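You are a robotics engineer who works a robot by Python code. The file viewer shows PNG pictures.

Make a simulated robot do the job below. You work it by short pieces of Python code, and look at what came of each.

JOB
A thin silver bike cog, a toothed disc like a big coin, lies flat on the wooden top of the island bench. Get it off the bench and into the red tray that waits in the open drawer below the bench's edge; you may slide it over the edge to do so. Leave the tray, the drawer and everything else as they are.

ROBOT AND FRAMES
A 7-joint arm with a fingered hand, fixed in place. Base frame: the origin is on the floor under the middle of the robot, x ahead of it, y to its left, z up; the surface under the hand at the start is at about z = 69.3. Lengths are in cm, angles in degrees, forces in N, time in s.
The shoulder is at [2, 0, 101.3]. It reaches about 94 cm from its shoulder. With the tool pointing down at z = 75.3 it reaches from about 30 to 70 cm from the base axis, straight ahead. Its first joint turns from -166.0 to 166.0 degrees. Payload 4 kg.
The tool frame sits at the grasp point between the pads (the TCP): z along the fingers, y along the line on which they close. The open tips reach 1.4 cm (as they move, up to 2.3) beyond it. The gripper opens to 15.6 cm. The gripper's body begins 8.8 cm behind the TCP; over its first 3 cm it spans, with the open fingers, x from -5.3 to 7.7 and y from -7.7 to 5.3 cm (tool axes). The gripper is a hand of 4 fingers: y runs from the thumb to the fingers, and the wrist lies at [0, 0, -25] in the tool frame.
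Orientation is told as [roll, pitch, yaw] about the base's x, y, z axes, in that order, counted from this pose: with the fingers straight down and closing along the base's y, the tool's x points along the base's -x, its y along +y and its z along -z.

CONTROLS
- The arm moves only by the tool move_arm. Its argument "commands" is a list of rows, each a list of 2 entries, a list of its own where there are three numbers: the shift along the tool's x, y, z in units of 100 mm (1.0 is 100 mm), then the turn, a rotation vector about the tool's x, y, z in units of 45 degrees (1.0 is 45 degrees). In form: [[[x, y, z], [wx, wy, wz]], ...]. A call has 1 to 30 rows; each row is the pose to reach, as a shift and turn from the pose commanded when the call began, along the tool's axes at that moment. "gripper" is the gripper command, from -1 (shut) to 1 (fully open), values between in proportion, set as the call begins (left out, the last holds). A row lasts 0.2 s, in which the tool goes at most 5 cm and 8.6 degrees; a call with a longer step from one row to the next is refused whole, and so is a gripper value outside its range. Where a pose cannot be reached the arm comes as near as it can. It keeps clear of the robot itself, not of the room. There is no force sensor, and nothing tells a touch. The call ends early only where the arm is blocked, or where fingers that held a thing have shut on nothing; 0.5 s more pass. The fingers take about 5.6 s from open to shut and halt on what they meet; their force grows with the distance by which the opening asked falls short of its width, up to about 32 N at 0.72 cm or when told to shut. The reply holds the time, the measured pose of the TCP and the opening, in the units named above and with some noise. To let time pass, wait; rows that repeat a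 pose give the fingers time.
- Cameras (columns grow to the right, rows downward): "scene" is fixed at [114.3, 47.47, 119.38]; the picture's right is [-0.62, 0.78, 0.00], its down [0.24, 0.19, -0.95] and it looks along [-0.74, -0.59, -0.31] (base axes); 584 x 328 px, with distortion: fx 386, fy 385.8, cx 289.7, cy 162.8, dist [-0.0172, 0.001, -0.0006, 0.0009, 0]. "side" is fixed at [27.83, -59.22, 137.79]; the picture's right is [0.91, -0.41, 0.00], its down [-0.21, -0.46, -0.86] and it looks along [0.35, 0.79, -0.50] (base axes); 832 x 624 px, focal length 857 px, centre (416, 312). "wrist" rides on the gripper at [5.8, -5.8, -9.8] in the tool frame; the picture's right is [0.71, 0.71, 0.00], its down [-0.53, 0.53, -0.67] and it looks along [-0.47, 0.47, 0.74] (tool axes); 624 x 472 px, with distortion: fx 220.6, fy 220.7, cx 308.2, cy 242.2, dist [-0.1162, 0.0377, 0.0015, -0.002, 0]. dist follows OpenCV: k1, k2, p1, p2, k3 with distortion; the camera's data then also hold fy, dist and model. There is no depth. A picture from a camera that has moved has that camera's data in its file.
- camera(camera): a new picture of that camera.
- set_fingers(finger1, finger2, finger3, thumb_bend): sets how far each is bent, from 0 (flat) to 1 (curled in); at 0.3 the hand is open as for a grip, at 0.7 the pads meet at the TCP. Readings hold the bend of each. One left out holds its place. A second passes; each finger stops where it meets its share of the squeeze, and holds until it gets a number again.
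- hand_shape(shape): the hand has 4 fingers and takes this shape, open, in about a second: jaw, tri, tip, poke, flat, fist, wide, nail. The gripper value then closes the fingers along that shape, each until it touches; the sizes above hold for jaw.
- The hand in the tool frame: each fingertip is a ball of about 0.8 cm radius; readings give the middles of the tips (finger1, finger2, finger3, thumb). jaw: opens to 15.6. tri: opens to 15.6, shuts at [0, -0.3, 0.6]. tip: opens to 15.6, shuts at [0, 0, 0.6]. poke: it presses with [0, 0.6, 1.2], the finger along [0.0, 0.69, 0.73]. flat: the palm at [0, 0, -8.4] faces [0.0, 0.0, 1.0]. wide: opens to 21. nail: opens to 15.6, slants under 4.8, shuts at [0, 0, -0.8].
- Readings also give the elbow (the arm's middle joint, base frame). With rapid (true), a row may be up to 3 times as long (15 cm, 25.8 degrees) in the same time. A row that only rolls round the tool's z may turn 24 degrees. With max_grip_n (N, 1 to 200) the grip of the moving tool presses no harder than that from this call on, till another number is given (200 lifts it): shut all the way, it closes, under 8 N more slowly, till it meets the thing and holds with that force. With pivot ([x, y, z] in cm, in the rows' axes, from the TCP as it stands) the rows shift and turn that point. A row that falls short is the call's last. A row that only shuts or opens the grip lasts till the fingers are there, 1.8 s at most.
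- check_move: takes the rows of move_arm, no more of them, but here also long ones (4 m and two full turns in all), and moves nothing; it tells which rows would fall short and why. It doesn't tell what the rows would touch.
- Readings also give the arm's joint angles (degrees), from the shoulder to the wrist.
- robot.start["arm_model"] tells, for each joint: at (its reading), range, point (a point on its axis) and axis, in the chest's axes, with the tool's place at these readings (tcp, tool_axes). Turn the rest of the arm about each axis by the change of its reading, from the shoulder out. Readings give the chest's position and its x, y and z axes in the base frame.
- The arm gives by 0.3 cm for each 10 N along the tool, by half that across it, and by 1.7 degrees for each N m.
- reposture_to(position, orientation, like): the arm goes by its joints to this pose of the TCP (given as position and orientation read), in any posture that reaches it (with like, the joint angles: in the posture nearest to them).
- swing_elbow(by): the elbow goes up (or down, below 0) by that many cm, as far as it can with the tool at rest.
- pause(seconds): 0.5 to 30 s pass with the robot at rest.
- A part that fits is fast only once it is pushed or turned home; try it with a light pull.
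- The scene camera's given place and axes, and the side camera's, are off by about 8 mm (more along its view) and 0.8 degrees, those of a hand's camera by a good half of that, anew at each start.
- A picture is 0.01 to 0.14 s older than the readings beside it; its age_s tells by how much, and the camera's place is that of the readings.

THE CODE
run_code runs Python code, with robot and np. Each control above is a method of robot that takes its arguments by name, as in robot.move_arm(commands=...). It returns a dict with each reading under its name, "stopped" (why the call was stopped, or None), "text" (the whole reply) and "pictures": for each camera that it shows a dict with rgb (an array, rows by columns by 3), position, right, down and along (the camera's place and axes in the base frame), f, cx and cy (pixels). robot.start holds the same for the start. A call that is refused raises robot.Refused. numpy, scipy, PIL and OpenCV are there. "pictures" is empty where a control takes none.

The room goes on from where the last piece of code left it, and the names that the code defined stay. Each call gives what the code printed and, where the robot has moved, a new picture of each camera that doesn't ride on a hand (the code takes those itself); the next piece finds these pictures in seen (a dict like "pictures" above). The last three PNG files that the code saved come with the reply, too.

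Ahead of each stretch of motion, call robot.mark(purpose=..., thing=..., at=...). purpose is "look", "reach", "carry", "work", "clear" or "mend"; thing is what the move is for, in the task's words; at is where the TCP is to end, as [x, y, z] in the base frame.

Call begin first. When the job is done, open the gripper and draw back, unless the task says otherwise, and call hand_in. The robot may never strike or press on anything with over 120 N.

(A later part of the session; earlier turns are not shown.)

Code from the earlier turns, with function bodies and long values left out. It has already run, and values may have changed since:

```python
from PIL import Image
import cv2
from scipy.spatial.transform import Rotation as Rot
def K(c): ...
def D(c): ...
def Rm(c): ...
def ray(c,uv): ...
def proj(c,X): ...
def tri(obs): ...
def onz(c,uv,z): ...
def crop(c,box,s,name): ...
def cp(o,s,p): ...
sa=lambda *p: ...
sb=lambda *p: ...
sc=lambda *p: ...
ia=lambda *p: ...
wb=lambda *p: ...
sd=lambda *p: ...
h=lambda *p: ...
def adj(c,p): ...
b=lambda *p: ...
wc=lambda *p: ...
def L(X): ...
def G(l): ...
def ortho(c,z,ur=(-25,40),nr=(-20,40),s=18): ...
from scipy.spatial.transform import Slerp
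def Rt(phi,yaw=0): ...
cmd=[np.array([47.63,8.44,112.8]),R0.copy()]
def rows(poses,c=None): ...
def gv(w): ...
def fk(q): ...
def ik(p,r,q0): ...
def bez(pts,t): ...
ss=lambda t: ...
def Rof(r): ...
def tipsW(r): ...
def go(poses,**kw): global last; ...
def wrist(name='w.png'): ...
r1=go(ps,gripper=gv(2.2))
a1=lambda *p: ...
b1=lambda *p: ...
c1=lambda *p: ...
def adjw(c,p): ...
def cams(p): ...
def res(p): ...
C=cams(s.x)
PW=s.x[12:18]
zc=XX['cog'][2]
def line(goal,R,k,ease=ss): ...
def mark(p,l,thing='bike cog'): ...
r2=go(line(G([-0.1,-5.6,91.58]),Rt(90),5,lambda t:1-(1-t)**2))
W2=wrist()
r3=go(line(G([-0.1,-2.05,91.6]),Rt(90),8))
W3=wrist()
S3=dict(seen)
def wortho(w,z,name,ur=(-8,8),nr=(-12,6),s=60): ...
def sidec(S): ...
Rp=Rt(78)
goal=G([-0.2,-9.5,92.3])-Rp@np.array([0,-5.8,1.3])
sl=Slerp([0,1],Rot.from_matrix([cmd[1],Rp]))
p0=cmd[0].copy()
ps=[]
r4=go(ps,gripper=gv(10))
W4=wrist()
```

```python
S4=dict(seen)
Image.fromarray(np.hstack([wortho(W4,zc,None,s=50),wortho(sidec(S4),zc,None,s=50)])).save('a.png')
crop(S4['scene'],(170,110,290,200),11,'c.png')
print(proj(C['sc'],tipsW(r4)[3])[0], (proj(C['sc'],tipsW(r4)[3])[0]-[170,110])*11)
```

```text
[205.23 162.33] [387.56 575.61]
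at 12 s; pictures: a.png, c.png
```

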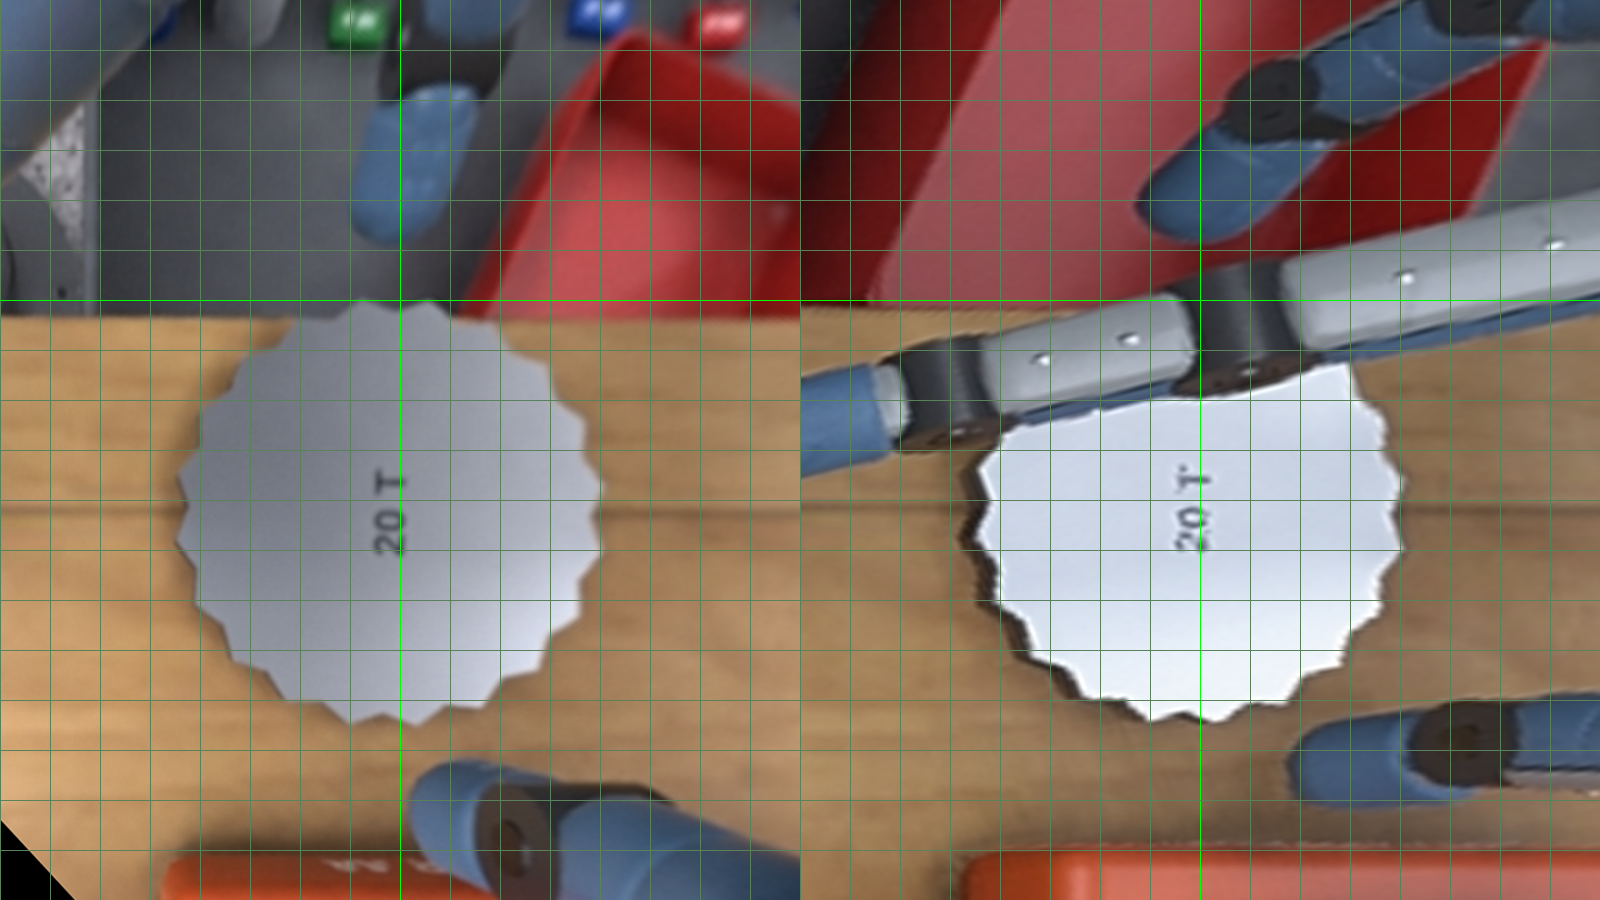

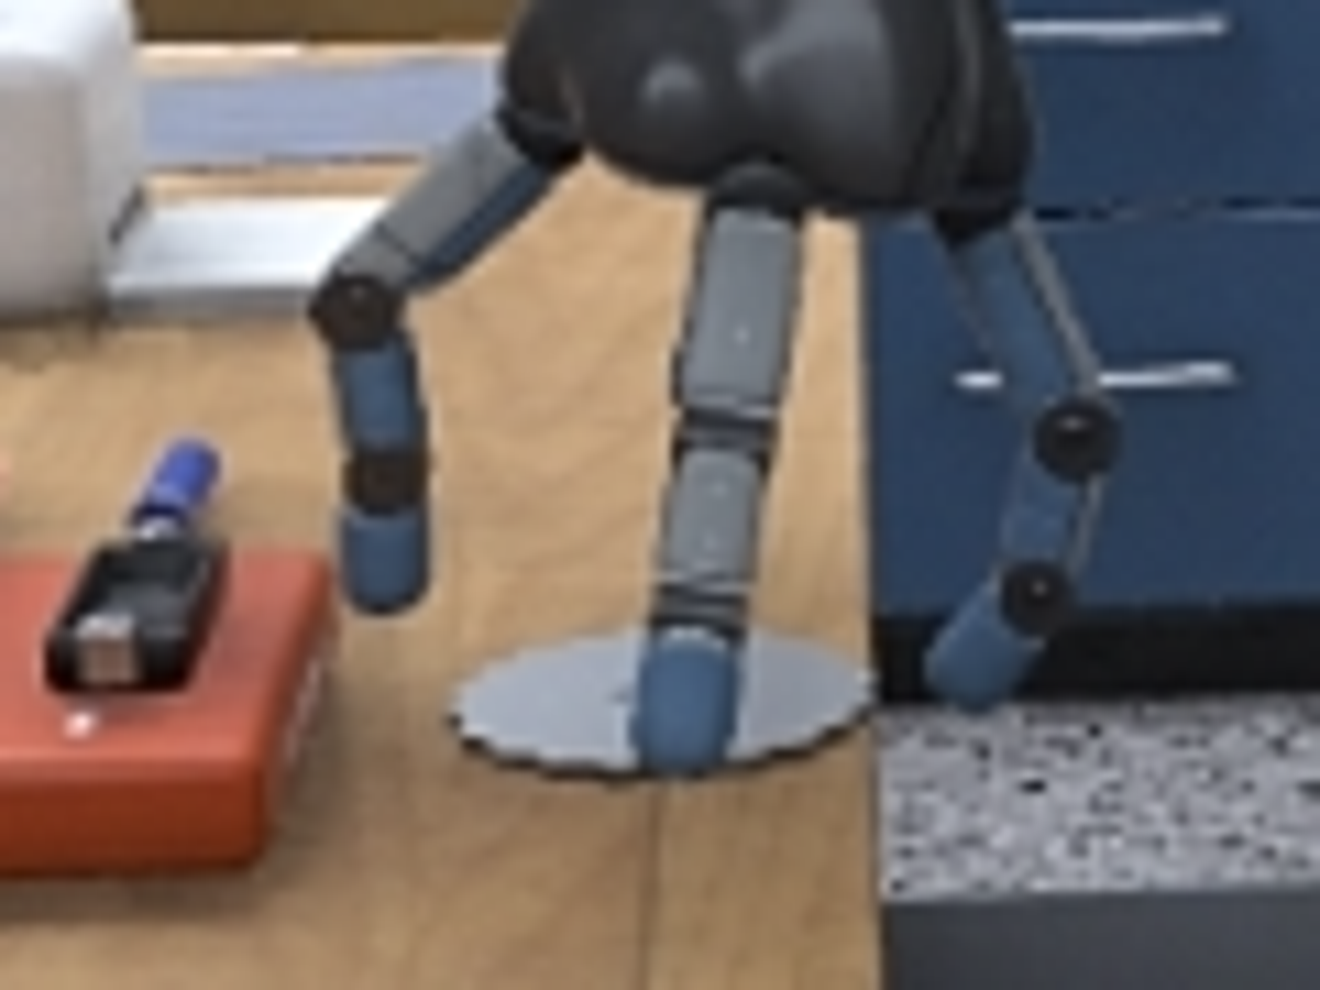

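```python
l0=L(cmd[0]);lend=l0+[0,3.35,-2.21]
mark('work',lend)
ps=[(G(l0+[0,dn,dz]),Rp) for dn,dz in [(-.03,-.5),(-.06,-1.3),(-.06,-1.95),(-.04,-2.18),(0.05,-2.21),(.35,-2.21),(.8,-2.21),(1.35,-2.21),(1.9,-2.21),(2.45,-2.21),(2.9,-2.21),(3.2,-2.21),(3.35,-2.21)]]
r5=go(ps)
W5=wrist()
wortho(W5,zc,'a.png')
```

```text
clock: 15.0
position: [57.56, -10.64, 90.16]
orientation: [-11.8, 0.0, 45.3]
width: 10.08
shape: tip
bend: [0.02, 0.45, 0.02, 0.44]
fingertips: [[11.36, -0.05, -1.07], [-0.03, 5.8, 0.74], [-11.4, 0.03, -1.1], [-0.01, -5.79, 0.53]]
joint angles: [-123.9, -54.8, -103.2, 90.3, 114.4, -75.5, 73.7]
elbow: [20.16, -20.57, 119.16]
joints allow a turn about the tool's z of: [110.0, -250.0]
chest position: [-0.01, 0.11, 101.37]
chest axes: [[1.0, 0.0, 0.0], [0.0, 1.0, 0.0], [0.0, 0.0, 1.0]]
stopped None cmd [-0.2  -0.21 90.16] meas [-0.07 -0.2  90.16] rot err [-0.2   0.02  0.1 ]
tips [array([-11.43,  -0.01,  91.22]), array([-0.03,  5.33, 88.25]), array([11.33,  0.04, 91.23]), array([-0.07, -5.97, 90.83])]
at 15 s; pictures: scene, side, w.png, a.png
```

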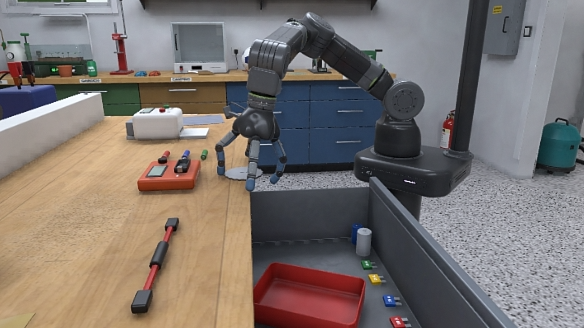

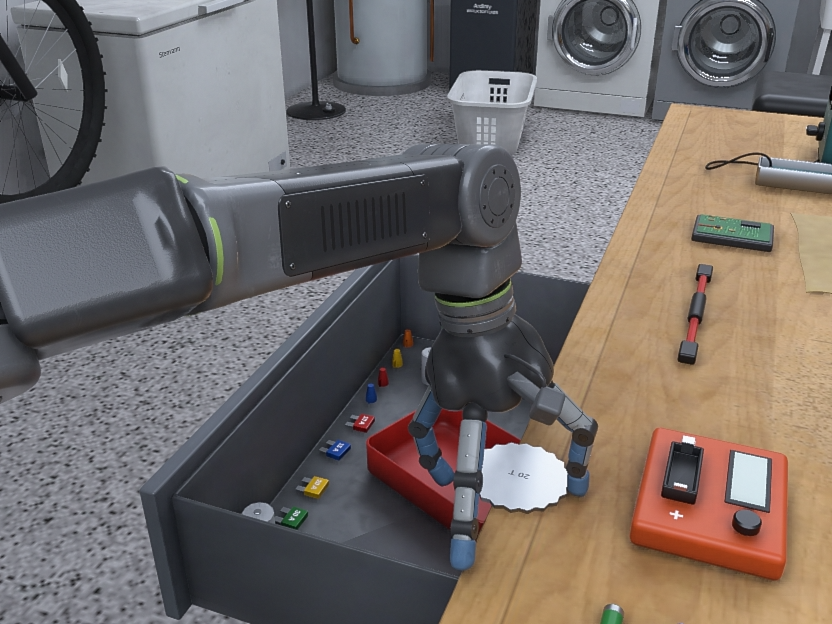

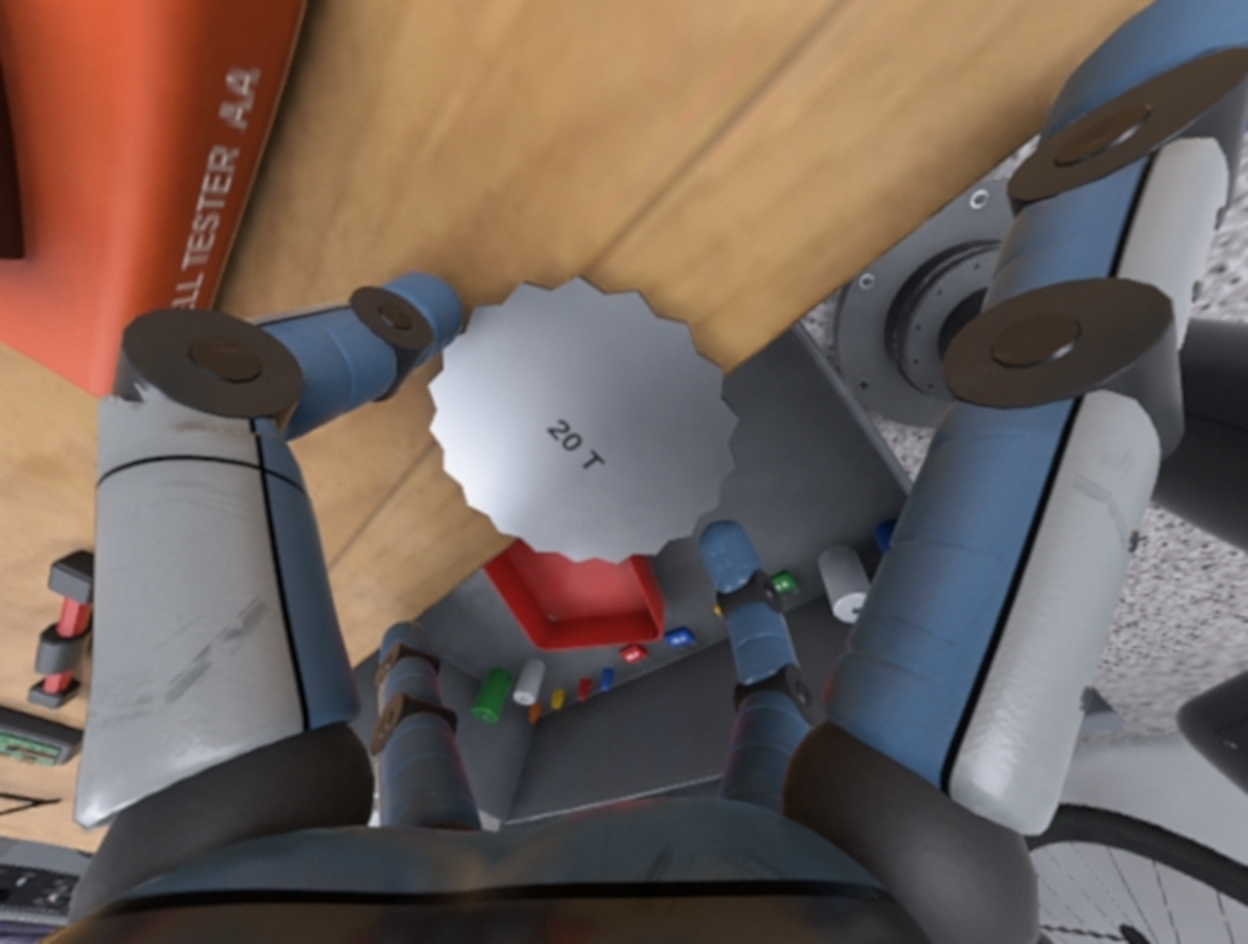

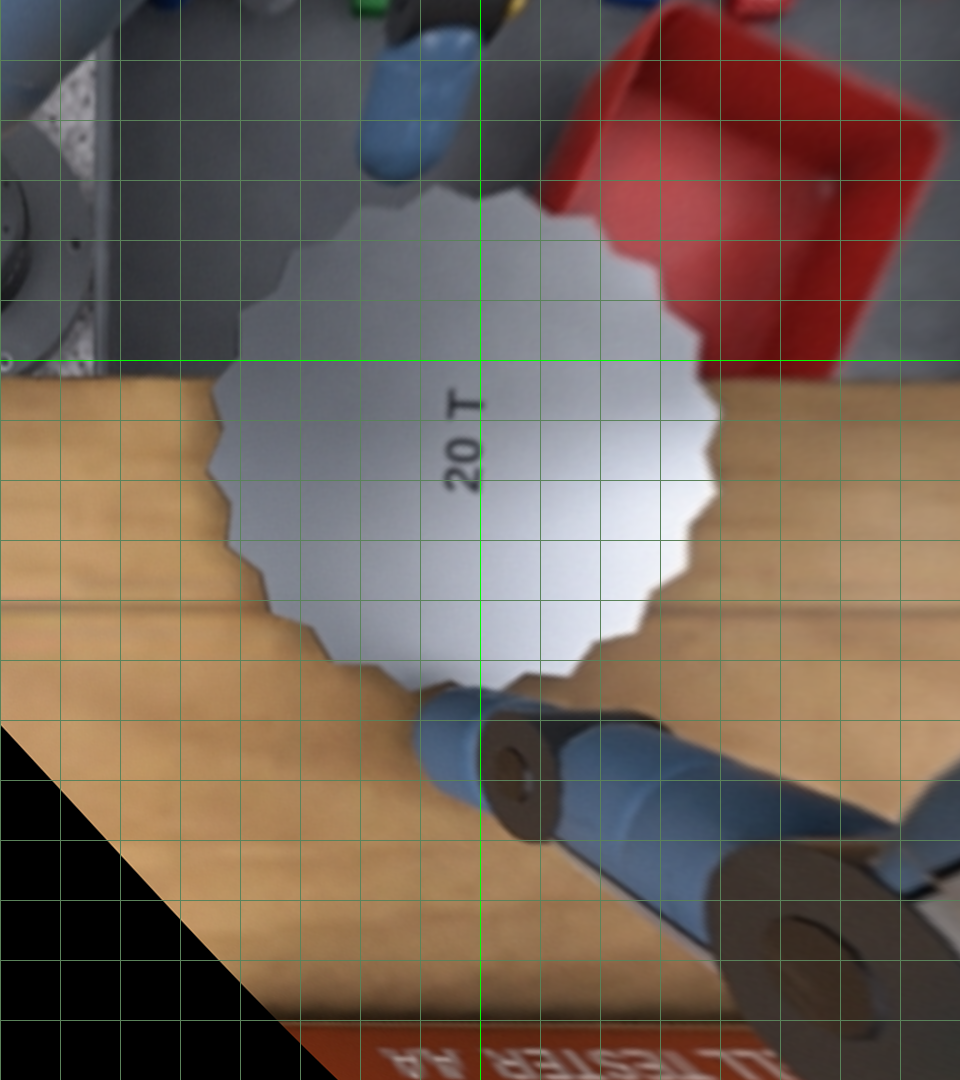

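```python
l0=L(cmd[0]);PH=10
lg=L(G([-0.27,1.15,90.40])-Rt(PH)@np.array([0,0,.6]));print(l0,lg)
def pose(t):
    l=bez([l0,l0+[0,-.1,1.6],[-.25,4.0,91.0],lg+[0,1.0,0],lg],ss(t)*.5+.5*(1-(1-t)**2))
    return G(l),Rt(78+(PH-78)*ss(t))
def dbox(p,n0,n1,z0,z1): return np.hypot(max(n0-p[1],0,p[1]-n1),max(z0-p[2],0,p[2]-z1))
k=15
for rate,lag in ((2.0,0),(2.8,0),(2.8,.35),(4,.35)):
    out=[]
    for t in np.linspace(0,1,k+1):
        p,R=pose(t);w=max(3,10-rate*(t*k*.2+lag))
        th=L(p+R@[0,-w/2-.8,.6]);f2=L(p+R@[0,w/2+.8,.7]);f1=L(p+R@[11.4,0,-1.1])
        out.append([dbox(th,-5.6,2.95,90.15,90.5)-.8,dbox(f2,-5.6,2.95,90.15,90.5)-.8,dbox(f2,-50,-.12,86,90.15)-.8,dbox(f1,-50,-.12,86,90.15)-.8])
    print(rate,lag);print(np.array(out).T.round(1))
ps=[pose(t) for t in np.linspace(0,1,k+1)[1:]]
print(np.array([L(p) for p,_ in ps]))
print(robot.check_move(commands=rows(ps))['text'])
```

```text
[-0.2  -0.21 90.16] [-0.27  1.74 90.5 ]
2.0 0
[[-0.3 -0.1  0.4  0.8  1.3  1.6  1.9  2.1  2.3  2.4  2.4  2.4  2.3  2.2
   2.   1.9]
 [ 2.2  1.9  1.9  2.   2.3  2.6  2.7  2.8  2.7  2.6  2.5  2.4  2.3  2.1
   1.9  1.7]
 [ 4.6  4.5  4.5  4.7  4.8  4.9  4.8  4.6  4.1  3.5  2.9  2.2  1.7  1.2
   1.   0.9]
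 [ 0.3  0.7  1.   1.4  1.8  2.3  2.6  2.9  3.   3.   2.8  2.7  2.5  2.3
   2.2  2.2]]
2.8 0
[[-0.3 -0.1  0.3  0.8  1.1  1.4  1.6  1.7  1.8  1.8  1.7  1.5  1.4  1.3
   1.4  1.4]
 [ 2.2  1.8  1.7  1.8  2.   2.2  2.2  2.2  2.1  1.9  1.7  1.6  1.4  1.2
   1.2  1.2]
 [ 4.6  4.4  4.4  4.5  4.5  4.6  4.4  4.1  3.7  3.1  2.5  1.9  1.4  1.
   0.8  0.8]
 [ 0.3  0.7  1.   1.4  1.8  2.3  2.6  2.9  3.   3.   2.8  2.7  2.5  2.3
   2.2  2.2]]
2.8 0.35
[[-0.6 -0.2  0.2  0.6  0.9  1.2  1.3  1.4  1.4  1.4  1.2  1.2  1.2  1.3
   1.4  1.4]
 [ 1.8  1.4  1.3  1.3  1.5  1.7  1.8  1.7  1.6  1.5  1.3  1.2  1.2  1.2
   1.2  1.2]
 [ 4.2  4.   3.9  4.   4.1  4.1  4.   3.8  3.4  2.8  2.3  1.7  1.4  1.
   0.8  0.8]
 [ 0.3  0.7  1.   1.4  1.8  2.3  2.6  2.9  3.   3.   2.8  2.7  2.5  2.3
   2.2  2.2]]
4 0.35
[[-0.7 -0.3  0.1  0.4  0.6  0.8  0.8  0.7  0.8  0.9  1.1  1.2  1.2  1.3
   1.4  1.4]
 [ 1.6  1.1  0.9  0.8  0.8  0.9  0.9  0.7  0.9  1.   1.1  1.2  1.2  1.2
   1.2  1.2]
 [ 4.   3.6  3.5  3.4  3.5  3.4  3.3  3.   2.9  2.6  2.2  1.7  1.4  1.
   0.8  0.8]
 [ 0.3  0.7  1.   1.4  1.8  2.3  2.6  2.9  3.   3.   2.8  2.7  2.5  2.3
   2.2  2.2]]
[[-0.2  -0.12 90.54]
 [-0.21  0.2  90.83]
 [-0.21  0.67 91.  ]
 [-0.22  1.22 91.07]
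 [-0.23  1.76 91.06]
 [-0.24  2.19 90.99]
 [-0.25  2.47 90.88]
 [-0.26  2.58 90.77]
 [-0.26  2.54 90.67]
 [-0.27  2.41 90.6 ]
 [-0.27  2.22 90.55]
 [-0.27  2.03 90.52]
 [-0.27  1.87 90.51]
 [-0.27  1.78 90.5 ]
 [-0.27  1.74 90.5 ]]
every row is in reach
fingertips at the last pose, as now bent (base frame): [[47.3, -16.8, 90.7], [55.8, -9.2, 84.7], [63.3, -0.6, 90.7], [57.2, -10.6, 96.1]]
at 15 s; pictures: scene, side
```

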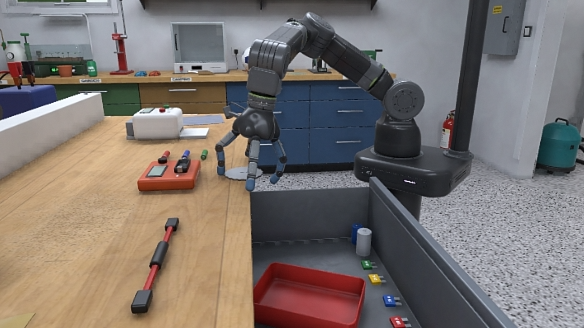

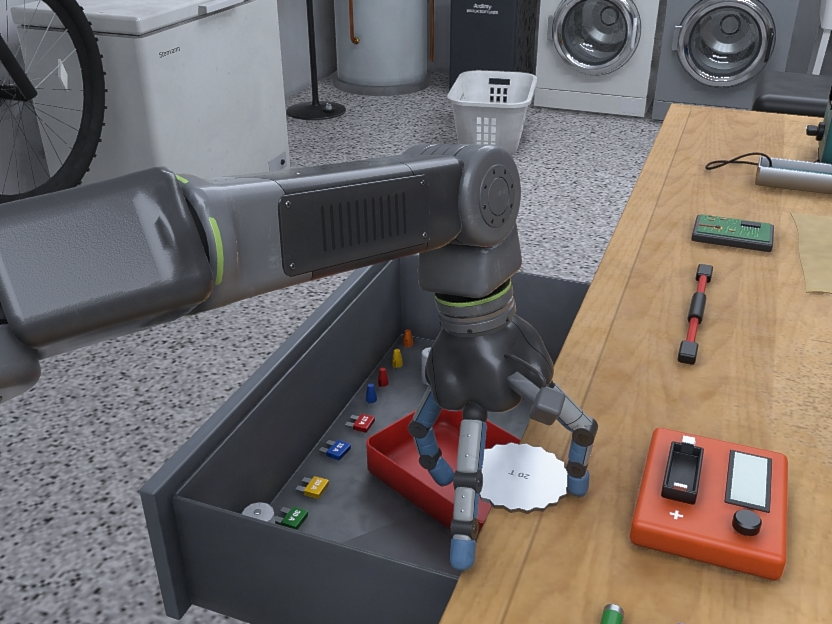

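```python
mark('reach',lg)
go(ps[:3])
r6=go(ps[3:],gripper=gv(3))
W6=wrist()
c=robot.camera(camera='scene')['pictures']['scene'];crop(c,(200,120,400,230),7,'c.png')
```

```text
clock: 16.1
position: [56.94, -10.09, 91.09]
orientation: [-18.8, -0.1, 45.3]
width: 10.05
shape: tip
bend: [0.02, 0.45, 0.02, 0.44]
fingertips: [[11.36, -0.05, -1.07], [-0.03, 5.8, 0.74], [-11.4, 0.03, -1.1], [-0.01, -5.79, 0.53]]
joint angles: [-121.7, -50.1, -102.4, 97.8, 110.0, -71.2, 80.1]
elbow: [18.53, -19.82, 121.5]
joints allow a turn about the tool's z of: [100.0, -250.0]
chest position: [-0.01, 0.11, 101.37]
chest axes: [[1.0, 0.0, 0.0], [0.0, 1.0, 0.0], [0.0, 0.0, 1.0]]
stopped None cmd [-0.21  0.67 91.  ] meas [-0.11  0.63 91.09] rot err [-0.27 -0.06  0.13]
tips [array([-11.47,   0.95,  92.1 ]), array([-0.07,  5.88, 88.52]), array([11.29,  0.99, 92.14]), array([-0.11, -5.02, 92.45])]
clock: 18.9
position: [56.09, -9.4, 90.66]
orientation: [-80.1, -0.2, 45.3]
width: 3.0
shape: tip
bend: [0.01, 0.63, 0.01, 0.62]
fingertips: [[11.55, -0.07, -1.23], [0.01, 2.33, 0.63], [-11.46, -0.03, -1.13], [0.05, -2.19, 0.63]]
joint angles: [-139.7, -51.9, -122.7, 126.4, 42.0, -97.0, 138.5]
elbow: [24.74, -15.25, 120.02]
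joints allow a turn about the tool's z of: [60.0, -320.0]
chest position: [-0.01, 0.11, 101.37]
chest axes: [[1.0, 0.0, 0.0], [0.0, 1.0, 0.0], [0.0, 0.0, 1.0]]
stopped None cmd [-0.27  1.74 90.5 ] meas [-0.22  1.72 90.66] rot err [0.1  0.07 0.21]
tips [array([-11.77,   2.94,  90.9 ]), array([-0.22,  1.5 , 88.26]), array([11.24,  2.81, 90.92]), array([-0.28,  0.72, 92.71])]
at 19 s; pictures: scene, side, w.png, c.png
```

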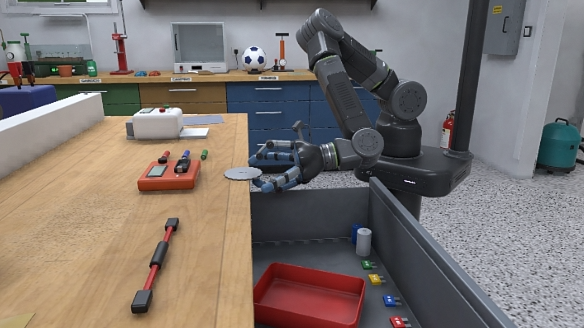

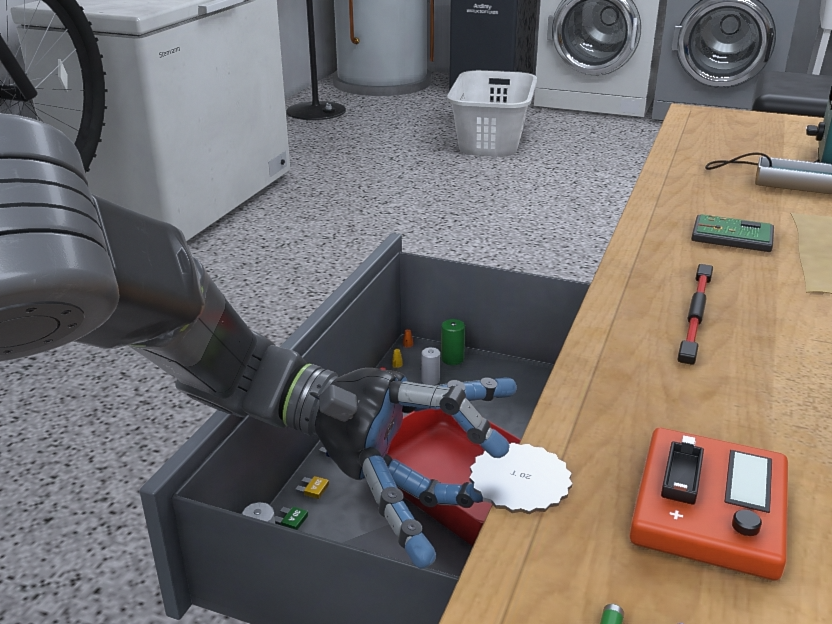

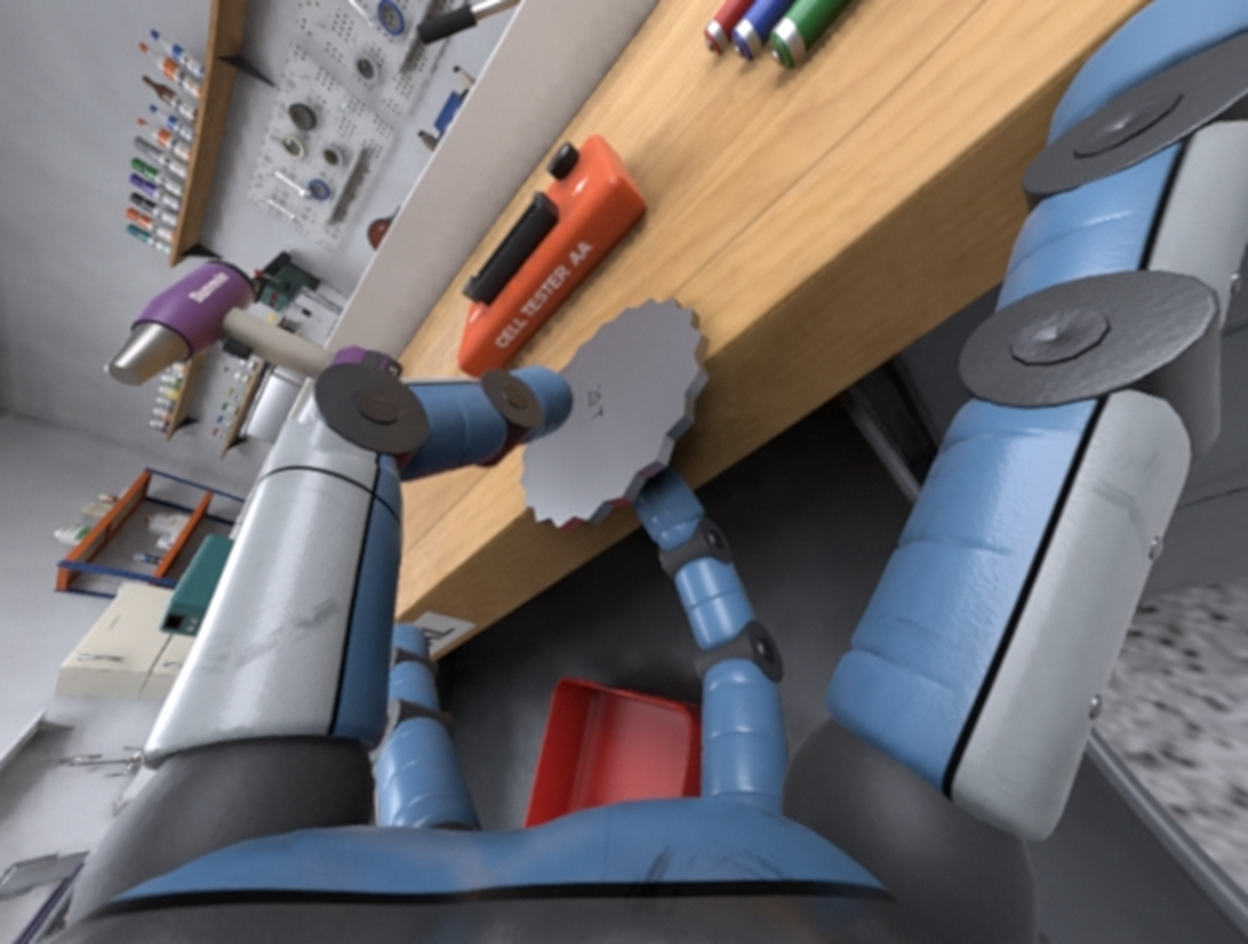

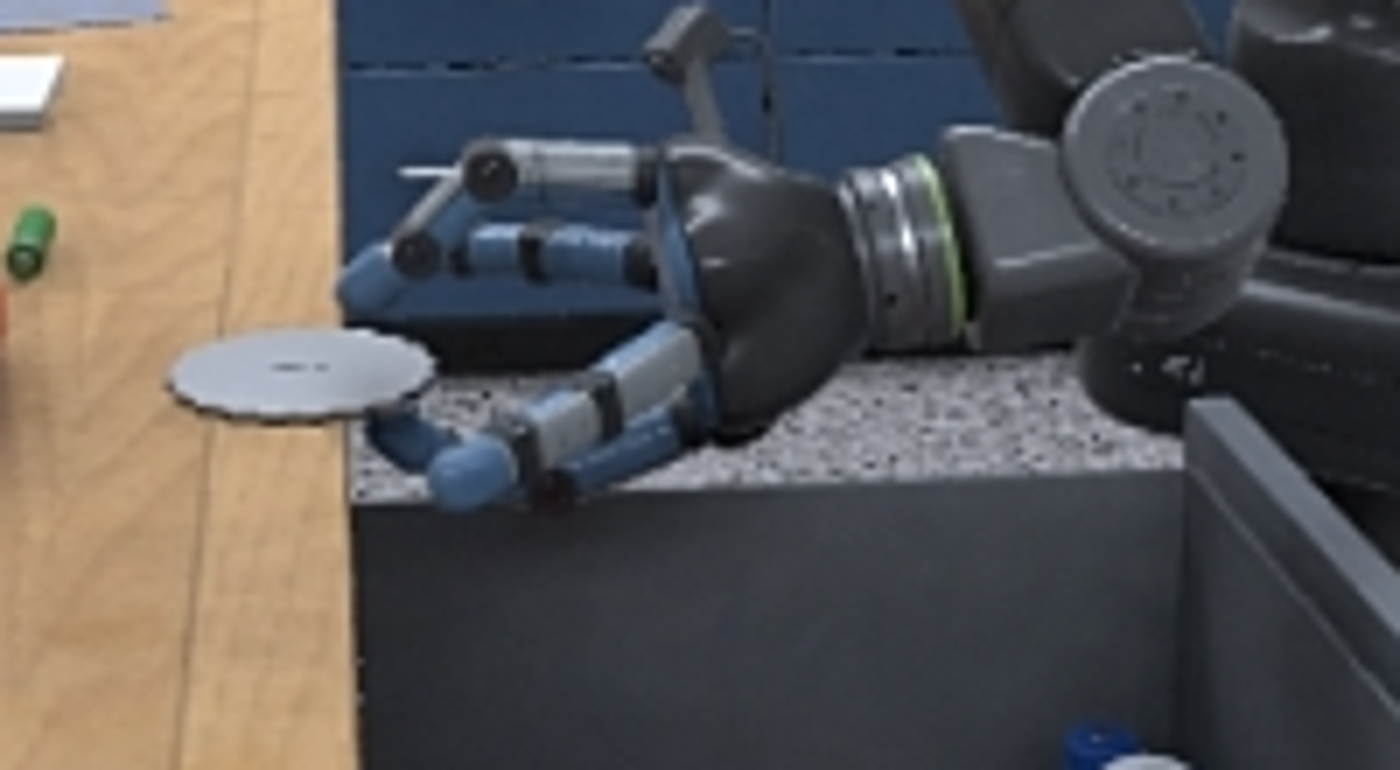

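```python
lp=lg+[0,0,-.1]
mark('reach',lp)
r7=go([(G(lp),Rt(PH))]*2,gripper=-1)
W7=wrist()
c=robot.camera(camera='scene')['pictures']['scene'];crop(c,(200,130,320,210),11,'c.png')
c=robot.camera(camera='side')['pictures']['side'];crop(c,(380,360,600,570),5,'b.png')
```

```text
clock: 19.9
position: [56.06, -9.48, 90.43]
orientation: [-80.0, -0.1, 45.4]
width: 0.78
shape: tip
bend: [0.01, 0.67, 0.01, 0.68]
fingertips: [[11.55, -0.07, -1.23], [-0.03, 1.22, 0.67], [-11.46, -0.03, -1.13], [0.01, -1.19, 0.59]]
joint angles: [-139.8, -52.1, -123.0, 126.4, 41.8, -97.1, 138.6]
elbow: [24.87, -14.96, 119.65]
joints allow a turn about the tool's z of: [60.0, -320.0]
chest position: [-0.01, 0.11, 101.37]
chest axes: [[1.0, 0.0, 0.0], [0.0, 1.0, 0.0], [0.0, 0.0, 1.0]]
stopped None cmd [-0.27  1.74 90.4 ] meas [-0.3   1.68 90.43] rot err [ 0.   -0.01  0.1 ]
tips [array([-11.85,   2.88,  90.69]), array([-0.26,  1.24, 89.11]), array([11.16,  2.79, 90.68]), array([-0.31,  0.9 , 91.5 ])]
at 20 s; pictures: scene, side, w.png, c.png, b.png
```

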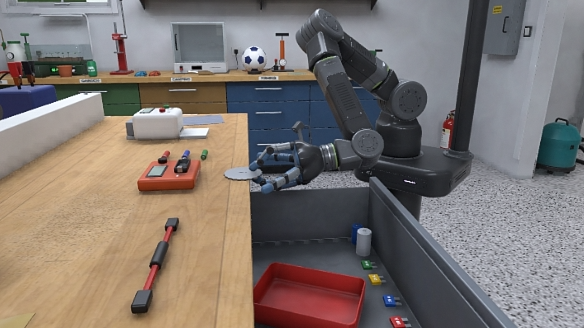

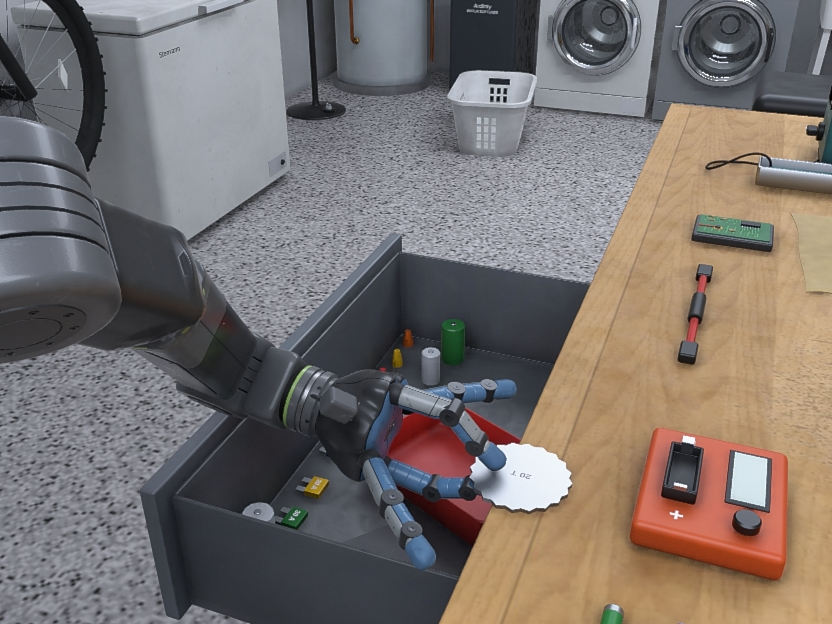

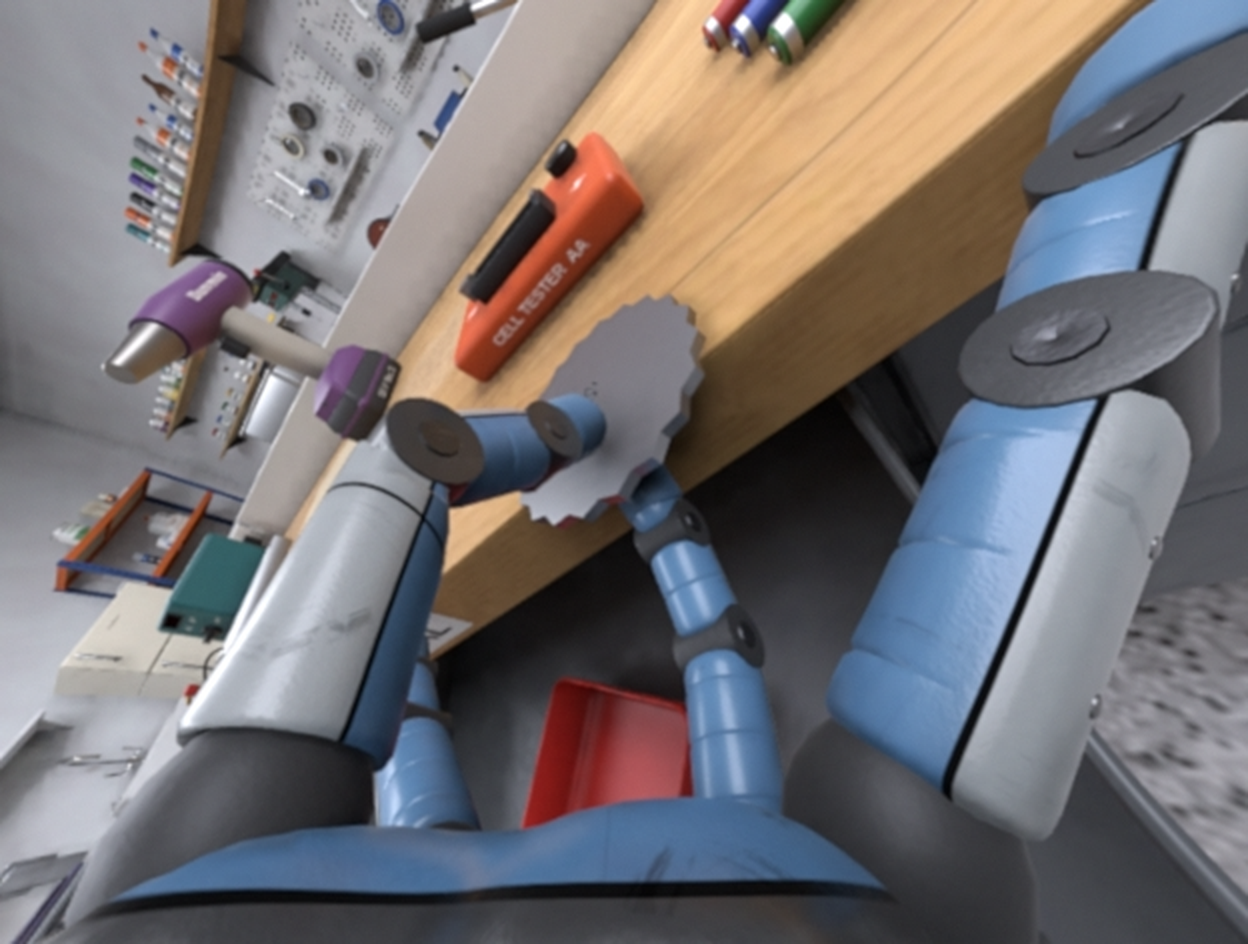

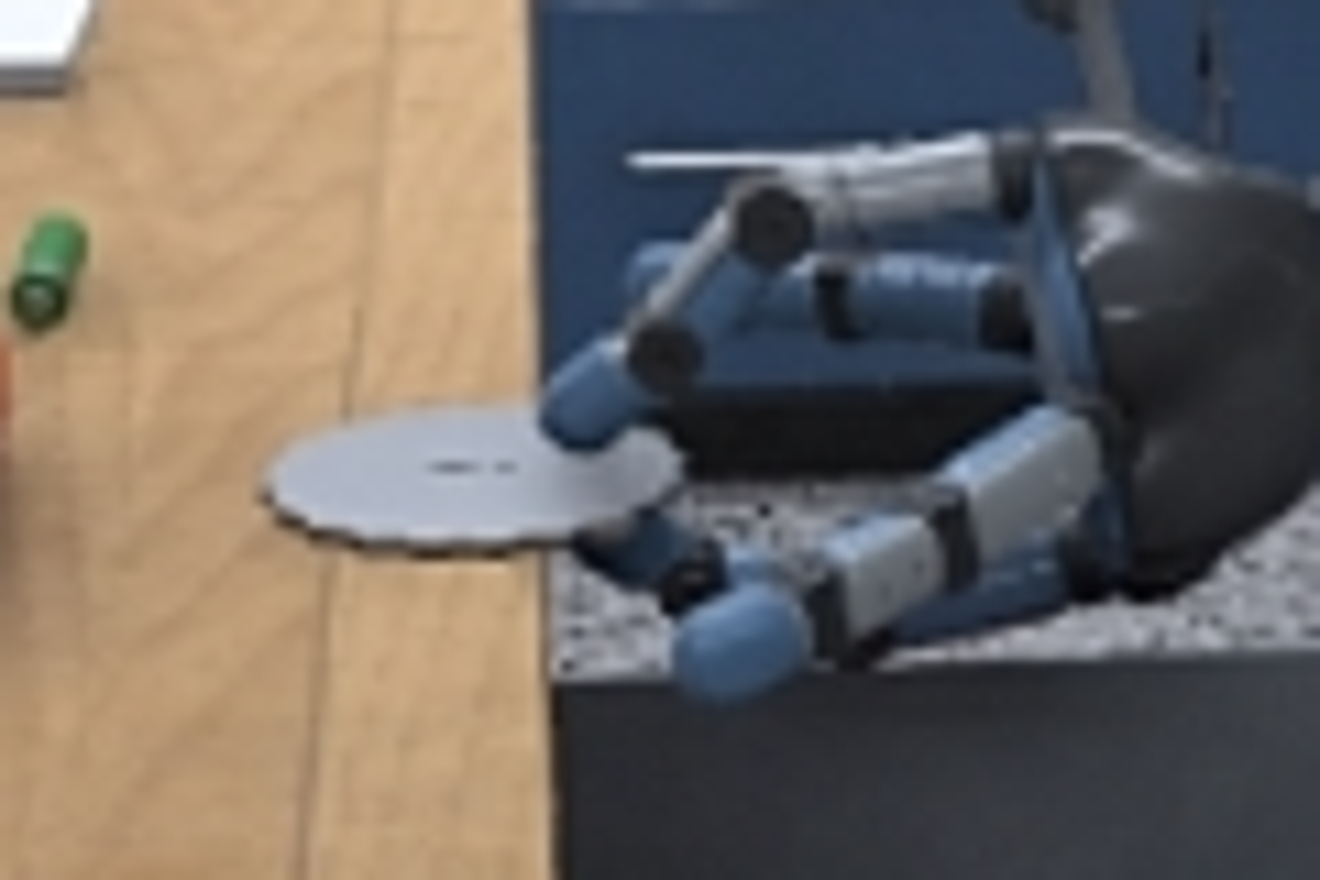

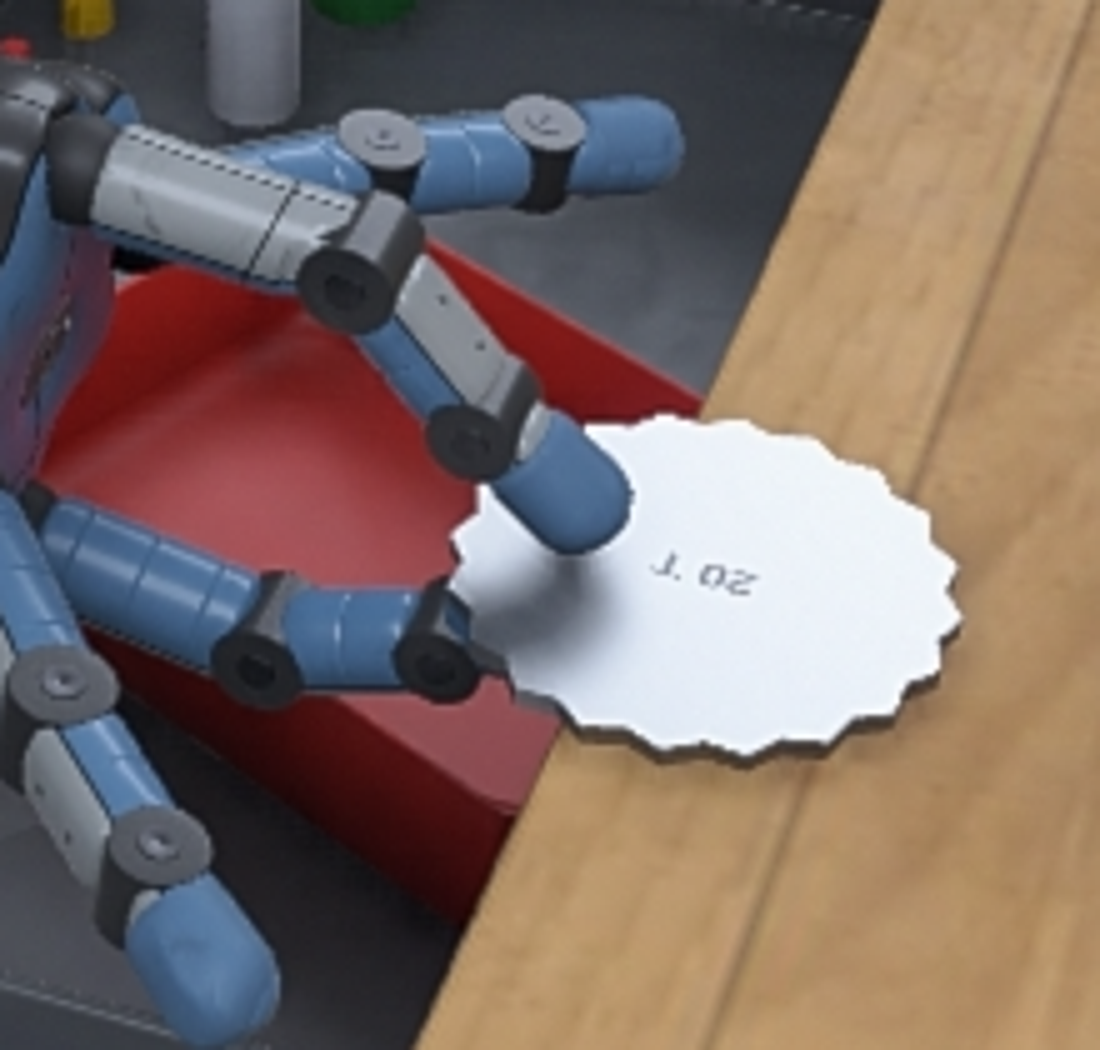

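```python
mark('carry',lp+[0,0,2.2])
r8=go([(G(lp),Rt(PH))])
if 0.05<r8['width']<0.6:
    r9=go(line(G(lp+[0.2,0,2.2]),Rt(PH),5))
W9=wrist()
c=robot.camera(camera='scene')['pictures']['scene'];crop(c,(200,130,320,210),11,'c.png')
c=robot.camera(camera='side')['pictures']['side'];crop(c,(380,340,600,550),5,'b.png')
```

```text
clock: 20.7
position: [56.06, -9.48, 90.43]
orientation: [-80.1, -0.1, 45.4]
width: 0.11
shape: tip
bend: [0.1, 0.7, 0.1, 0.71]
fingertips: [[10.82, -0.01, -0.56], [-0.02, 0.78, 0.54], [-10.75, -0.07, -0.6], [0.04, -0.51, 0.43]]
joint angles: [-139.8, -52.1, -123.0, 126.4, 41.8, -97.1, 138.7]
elbow: [24.87, -14.96, 119.65]
joints allow a turn about the tool's z of: [60.0, -320.0]
chest position: [-0.01, 0.11, 101.37]
chest axes: [[1.0, 0.0, 0.0], [0.0, 1.0, 0.0], [0.0, 0.0, 1.0]]
stopped None cmd [-0.27  1.74 90.4 ] meas [-0.3   1.68 90.43] rot err [ 0.1  -0.01  0.1 ]
tips [array([-11.12,   2.23,  90.52]), array([-0.27,  1.29, 89.57]), array([10.45,  2.26, 90.62]), array([-0.34,  1.17, 90.86])]
clock: 22.1
position: [56.13, -9.2, 92.5]
orientation: [-80.0, -0.1, 45.4]
width: 0.11
shape: tip
bend: [0.26, 0.7, 0.26, 0.71]
fingertips: [[9.1, -0.03, 0.4], [-0.02, 0.78, 0.54], [-9.09, 0.01, 0.37], [0.04, -0.51, 0.43]]
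joint angles: [-137.9, -49.6, -119.7, 126.8, 44.0, -96.1, 136.5]
elbow: [23.57, -15.03, 121.07]
joints allow a turn about the tool's z of: [60.0, -320.0]
chest position: [-0.01, 0.11, 101.37]
chest axes: [[1.0, 0.0, 0.0], [0.0, 1.0, 0.0], [0.0, 0.0, 1.0]]
stopped None cmd [-0.07  1.74 92.6 ] meas [-0.05  1.83 92.5 ] rot err [ 0.   -0.01  0.1 ]
tips [array([-9.15,  1.43, 92.44]), array([-0.03,  1.43, 91.64]), array([ 9.04,  1.47, 92.44]), array([-0.09,  1.32, 92.93])]
at 22 s; pictures: scene, side, w.png, c.png, b.png
```

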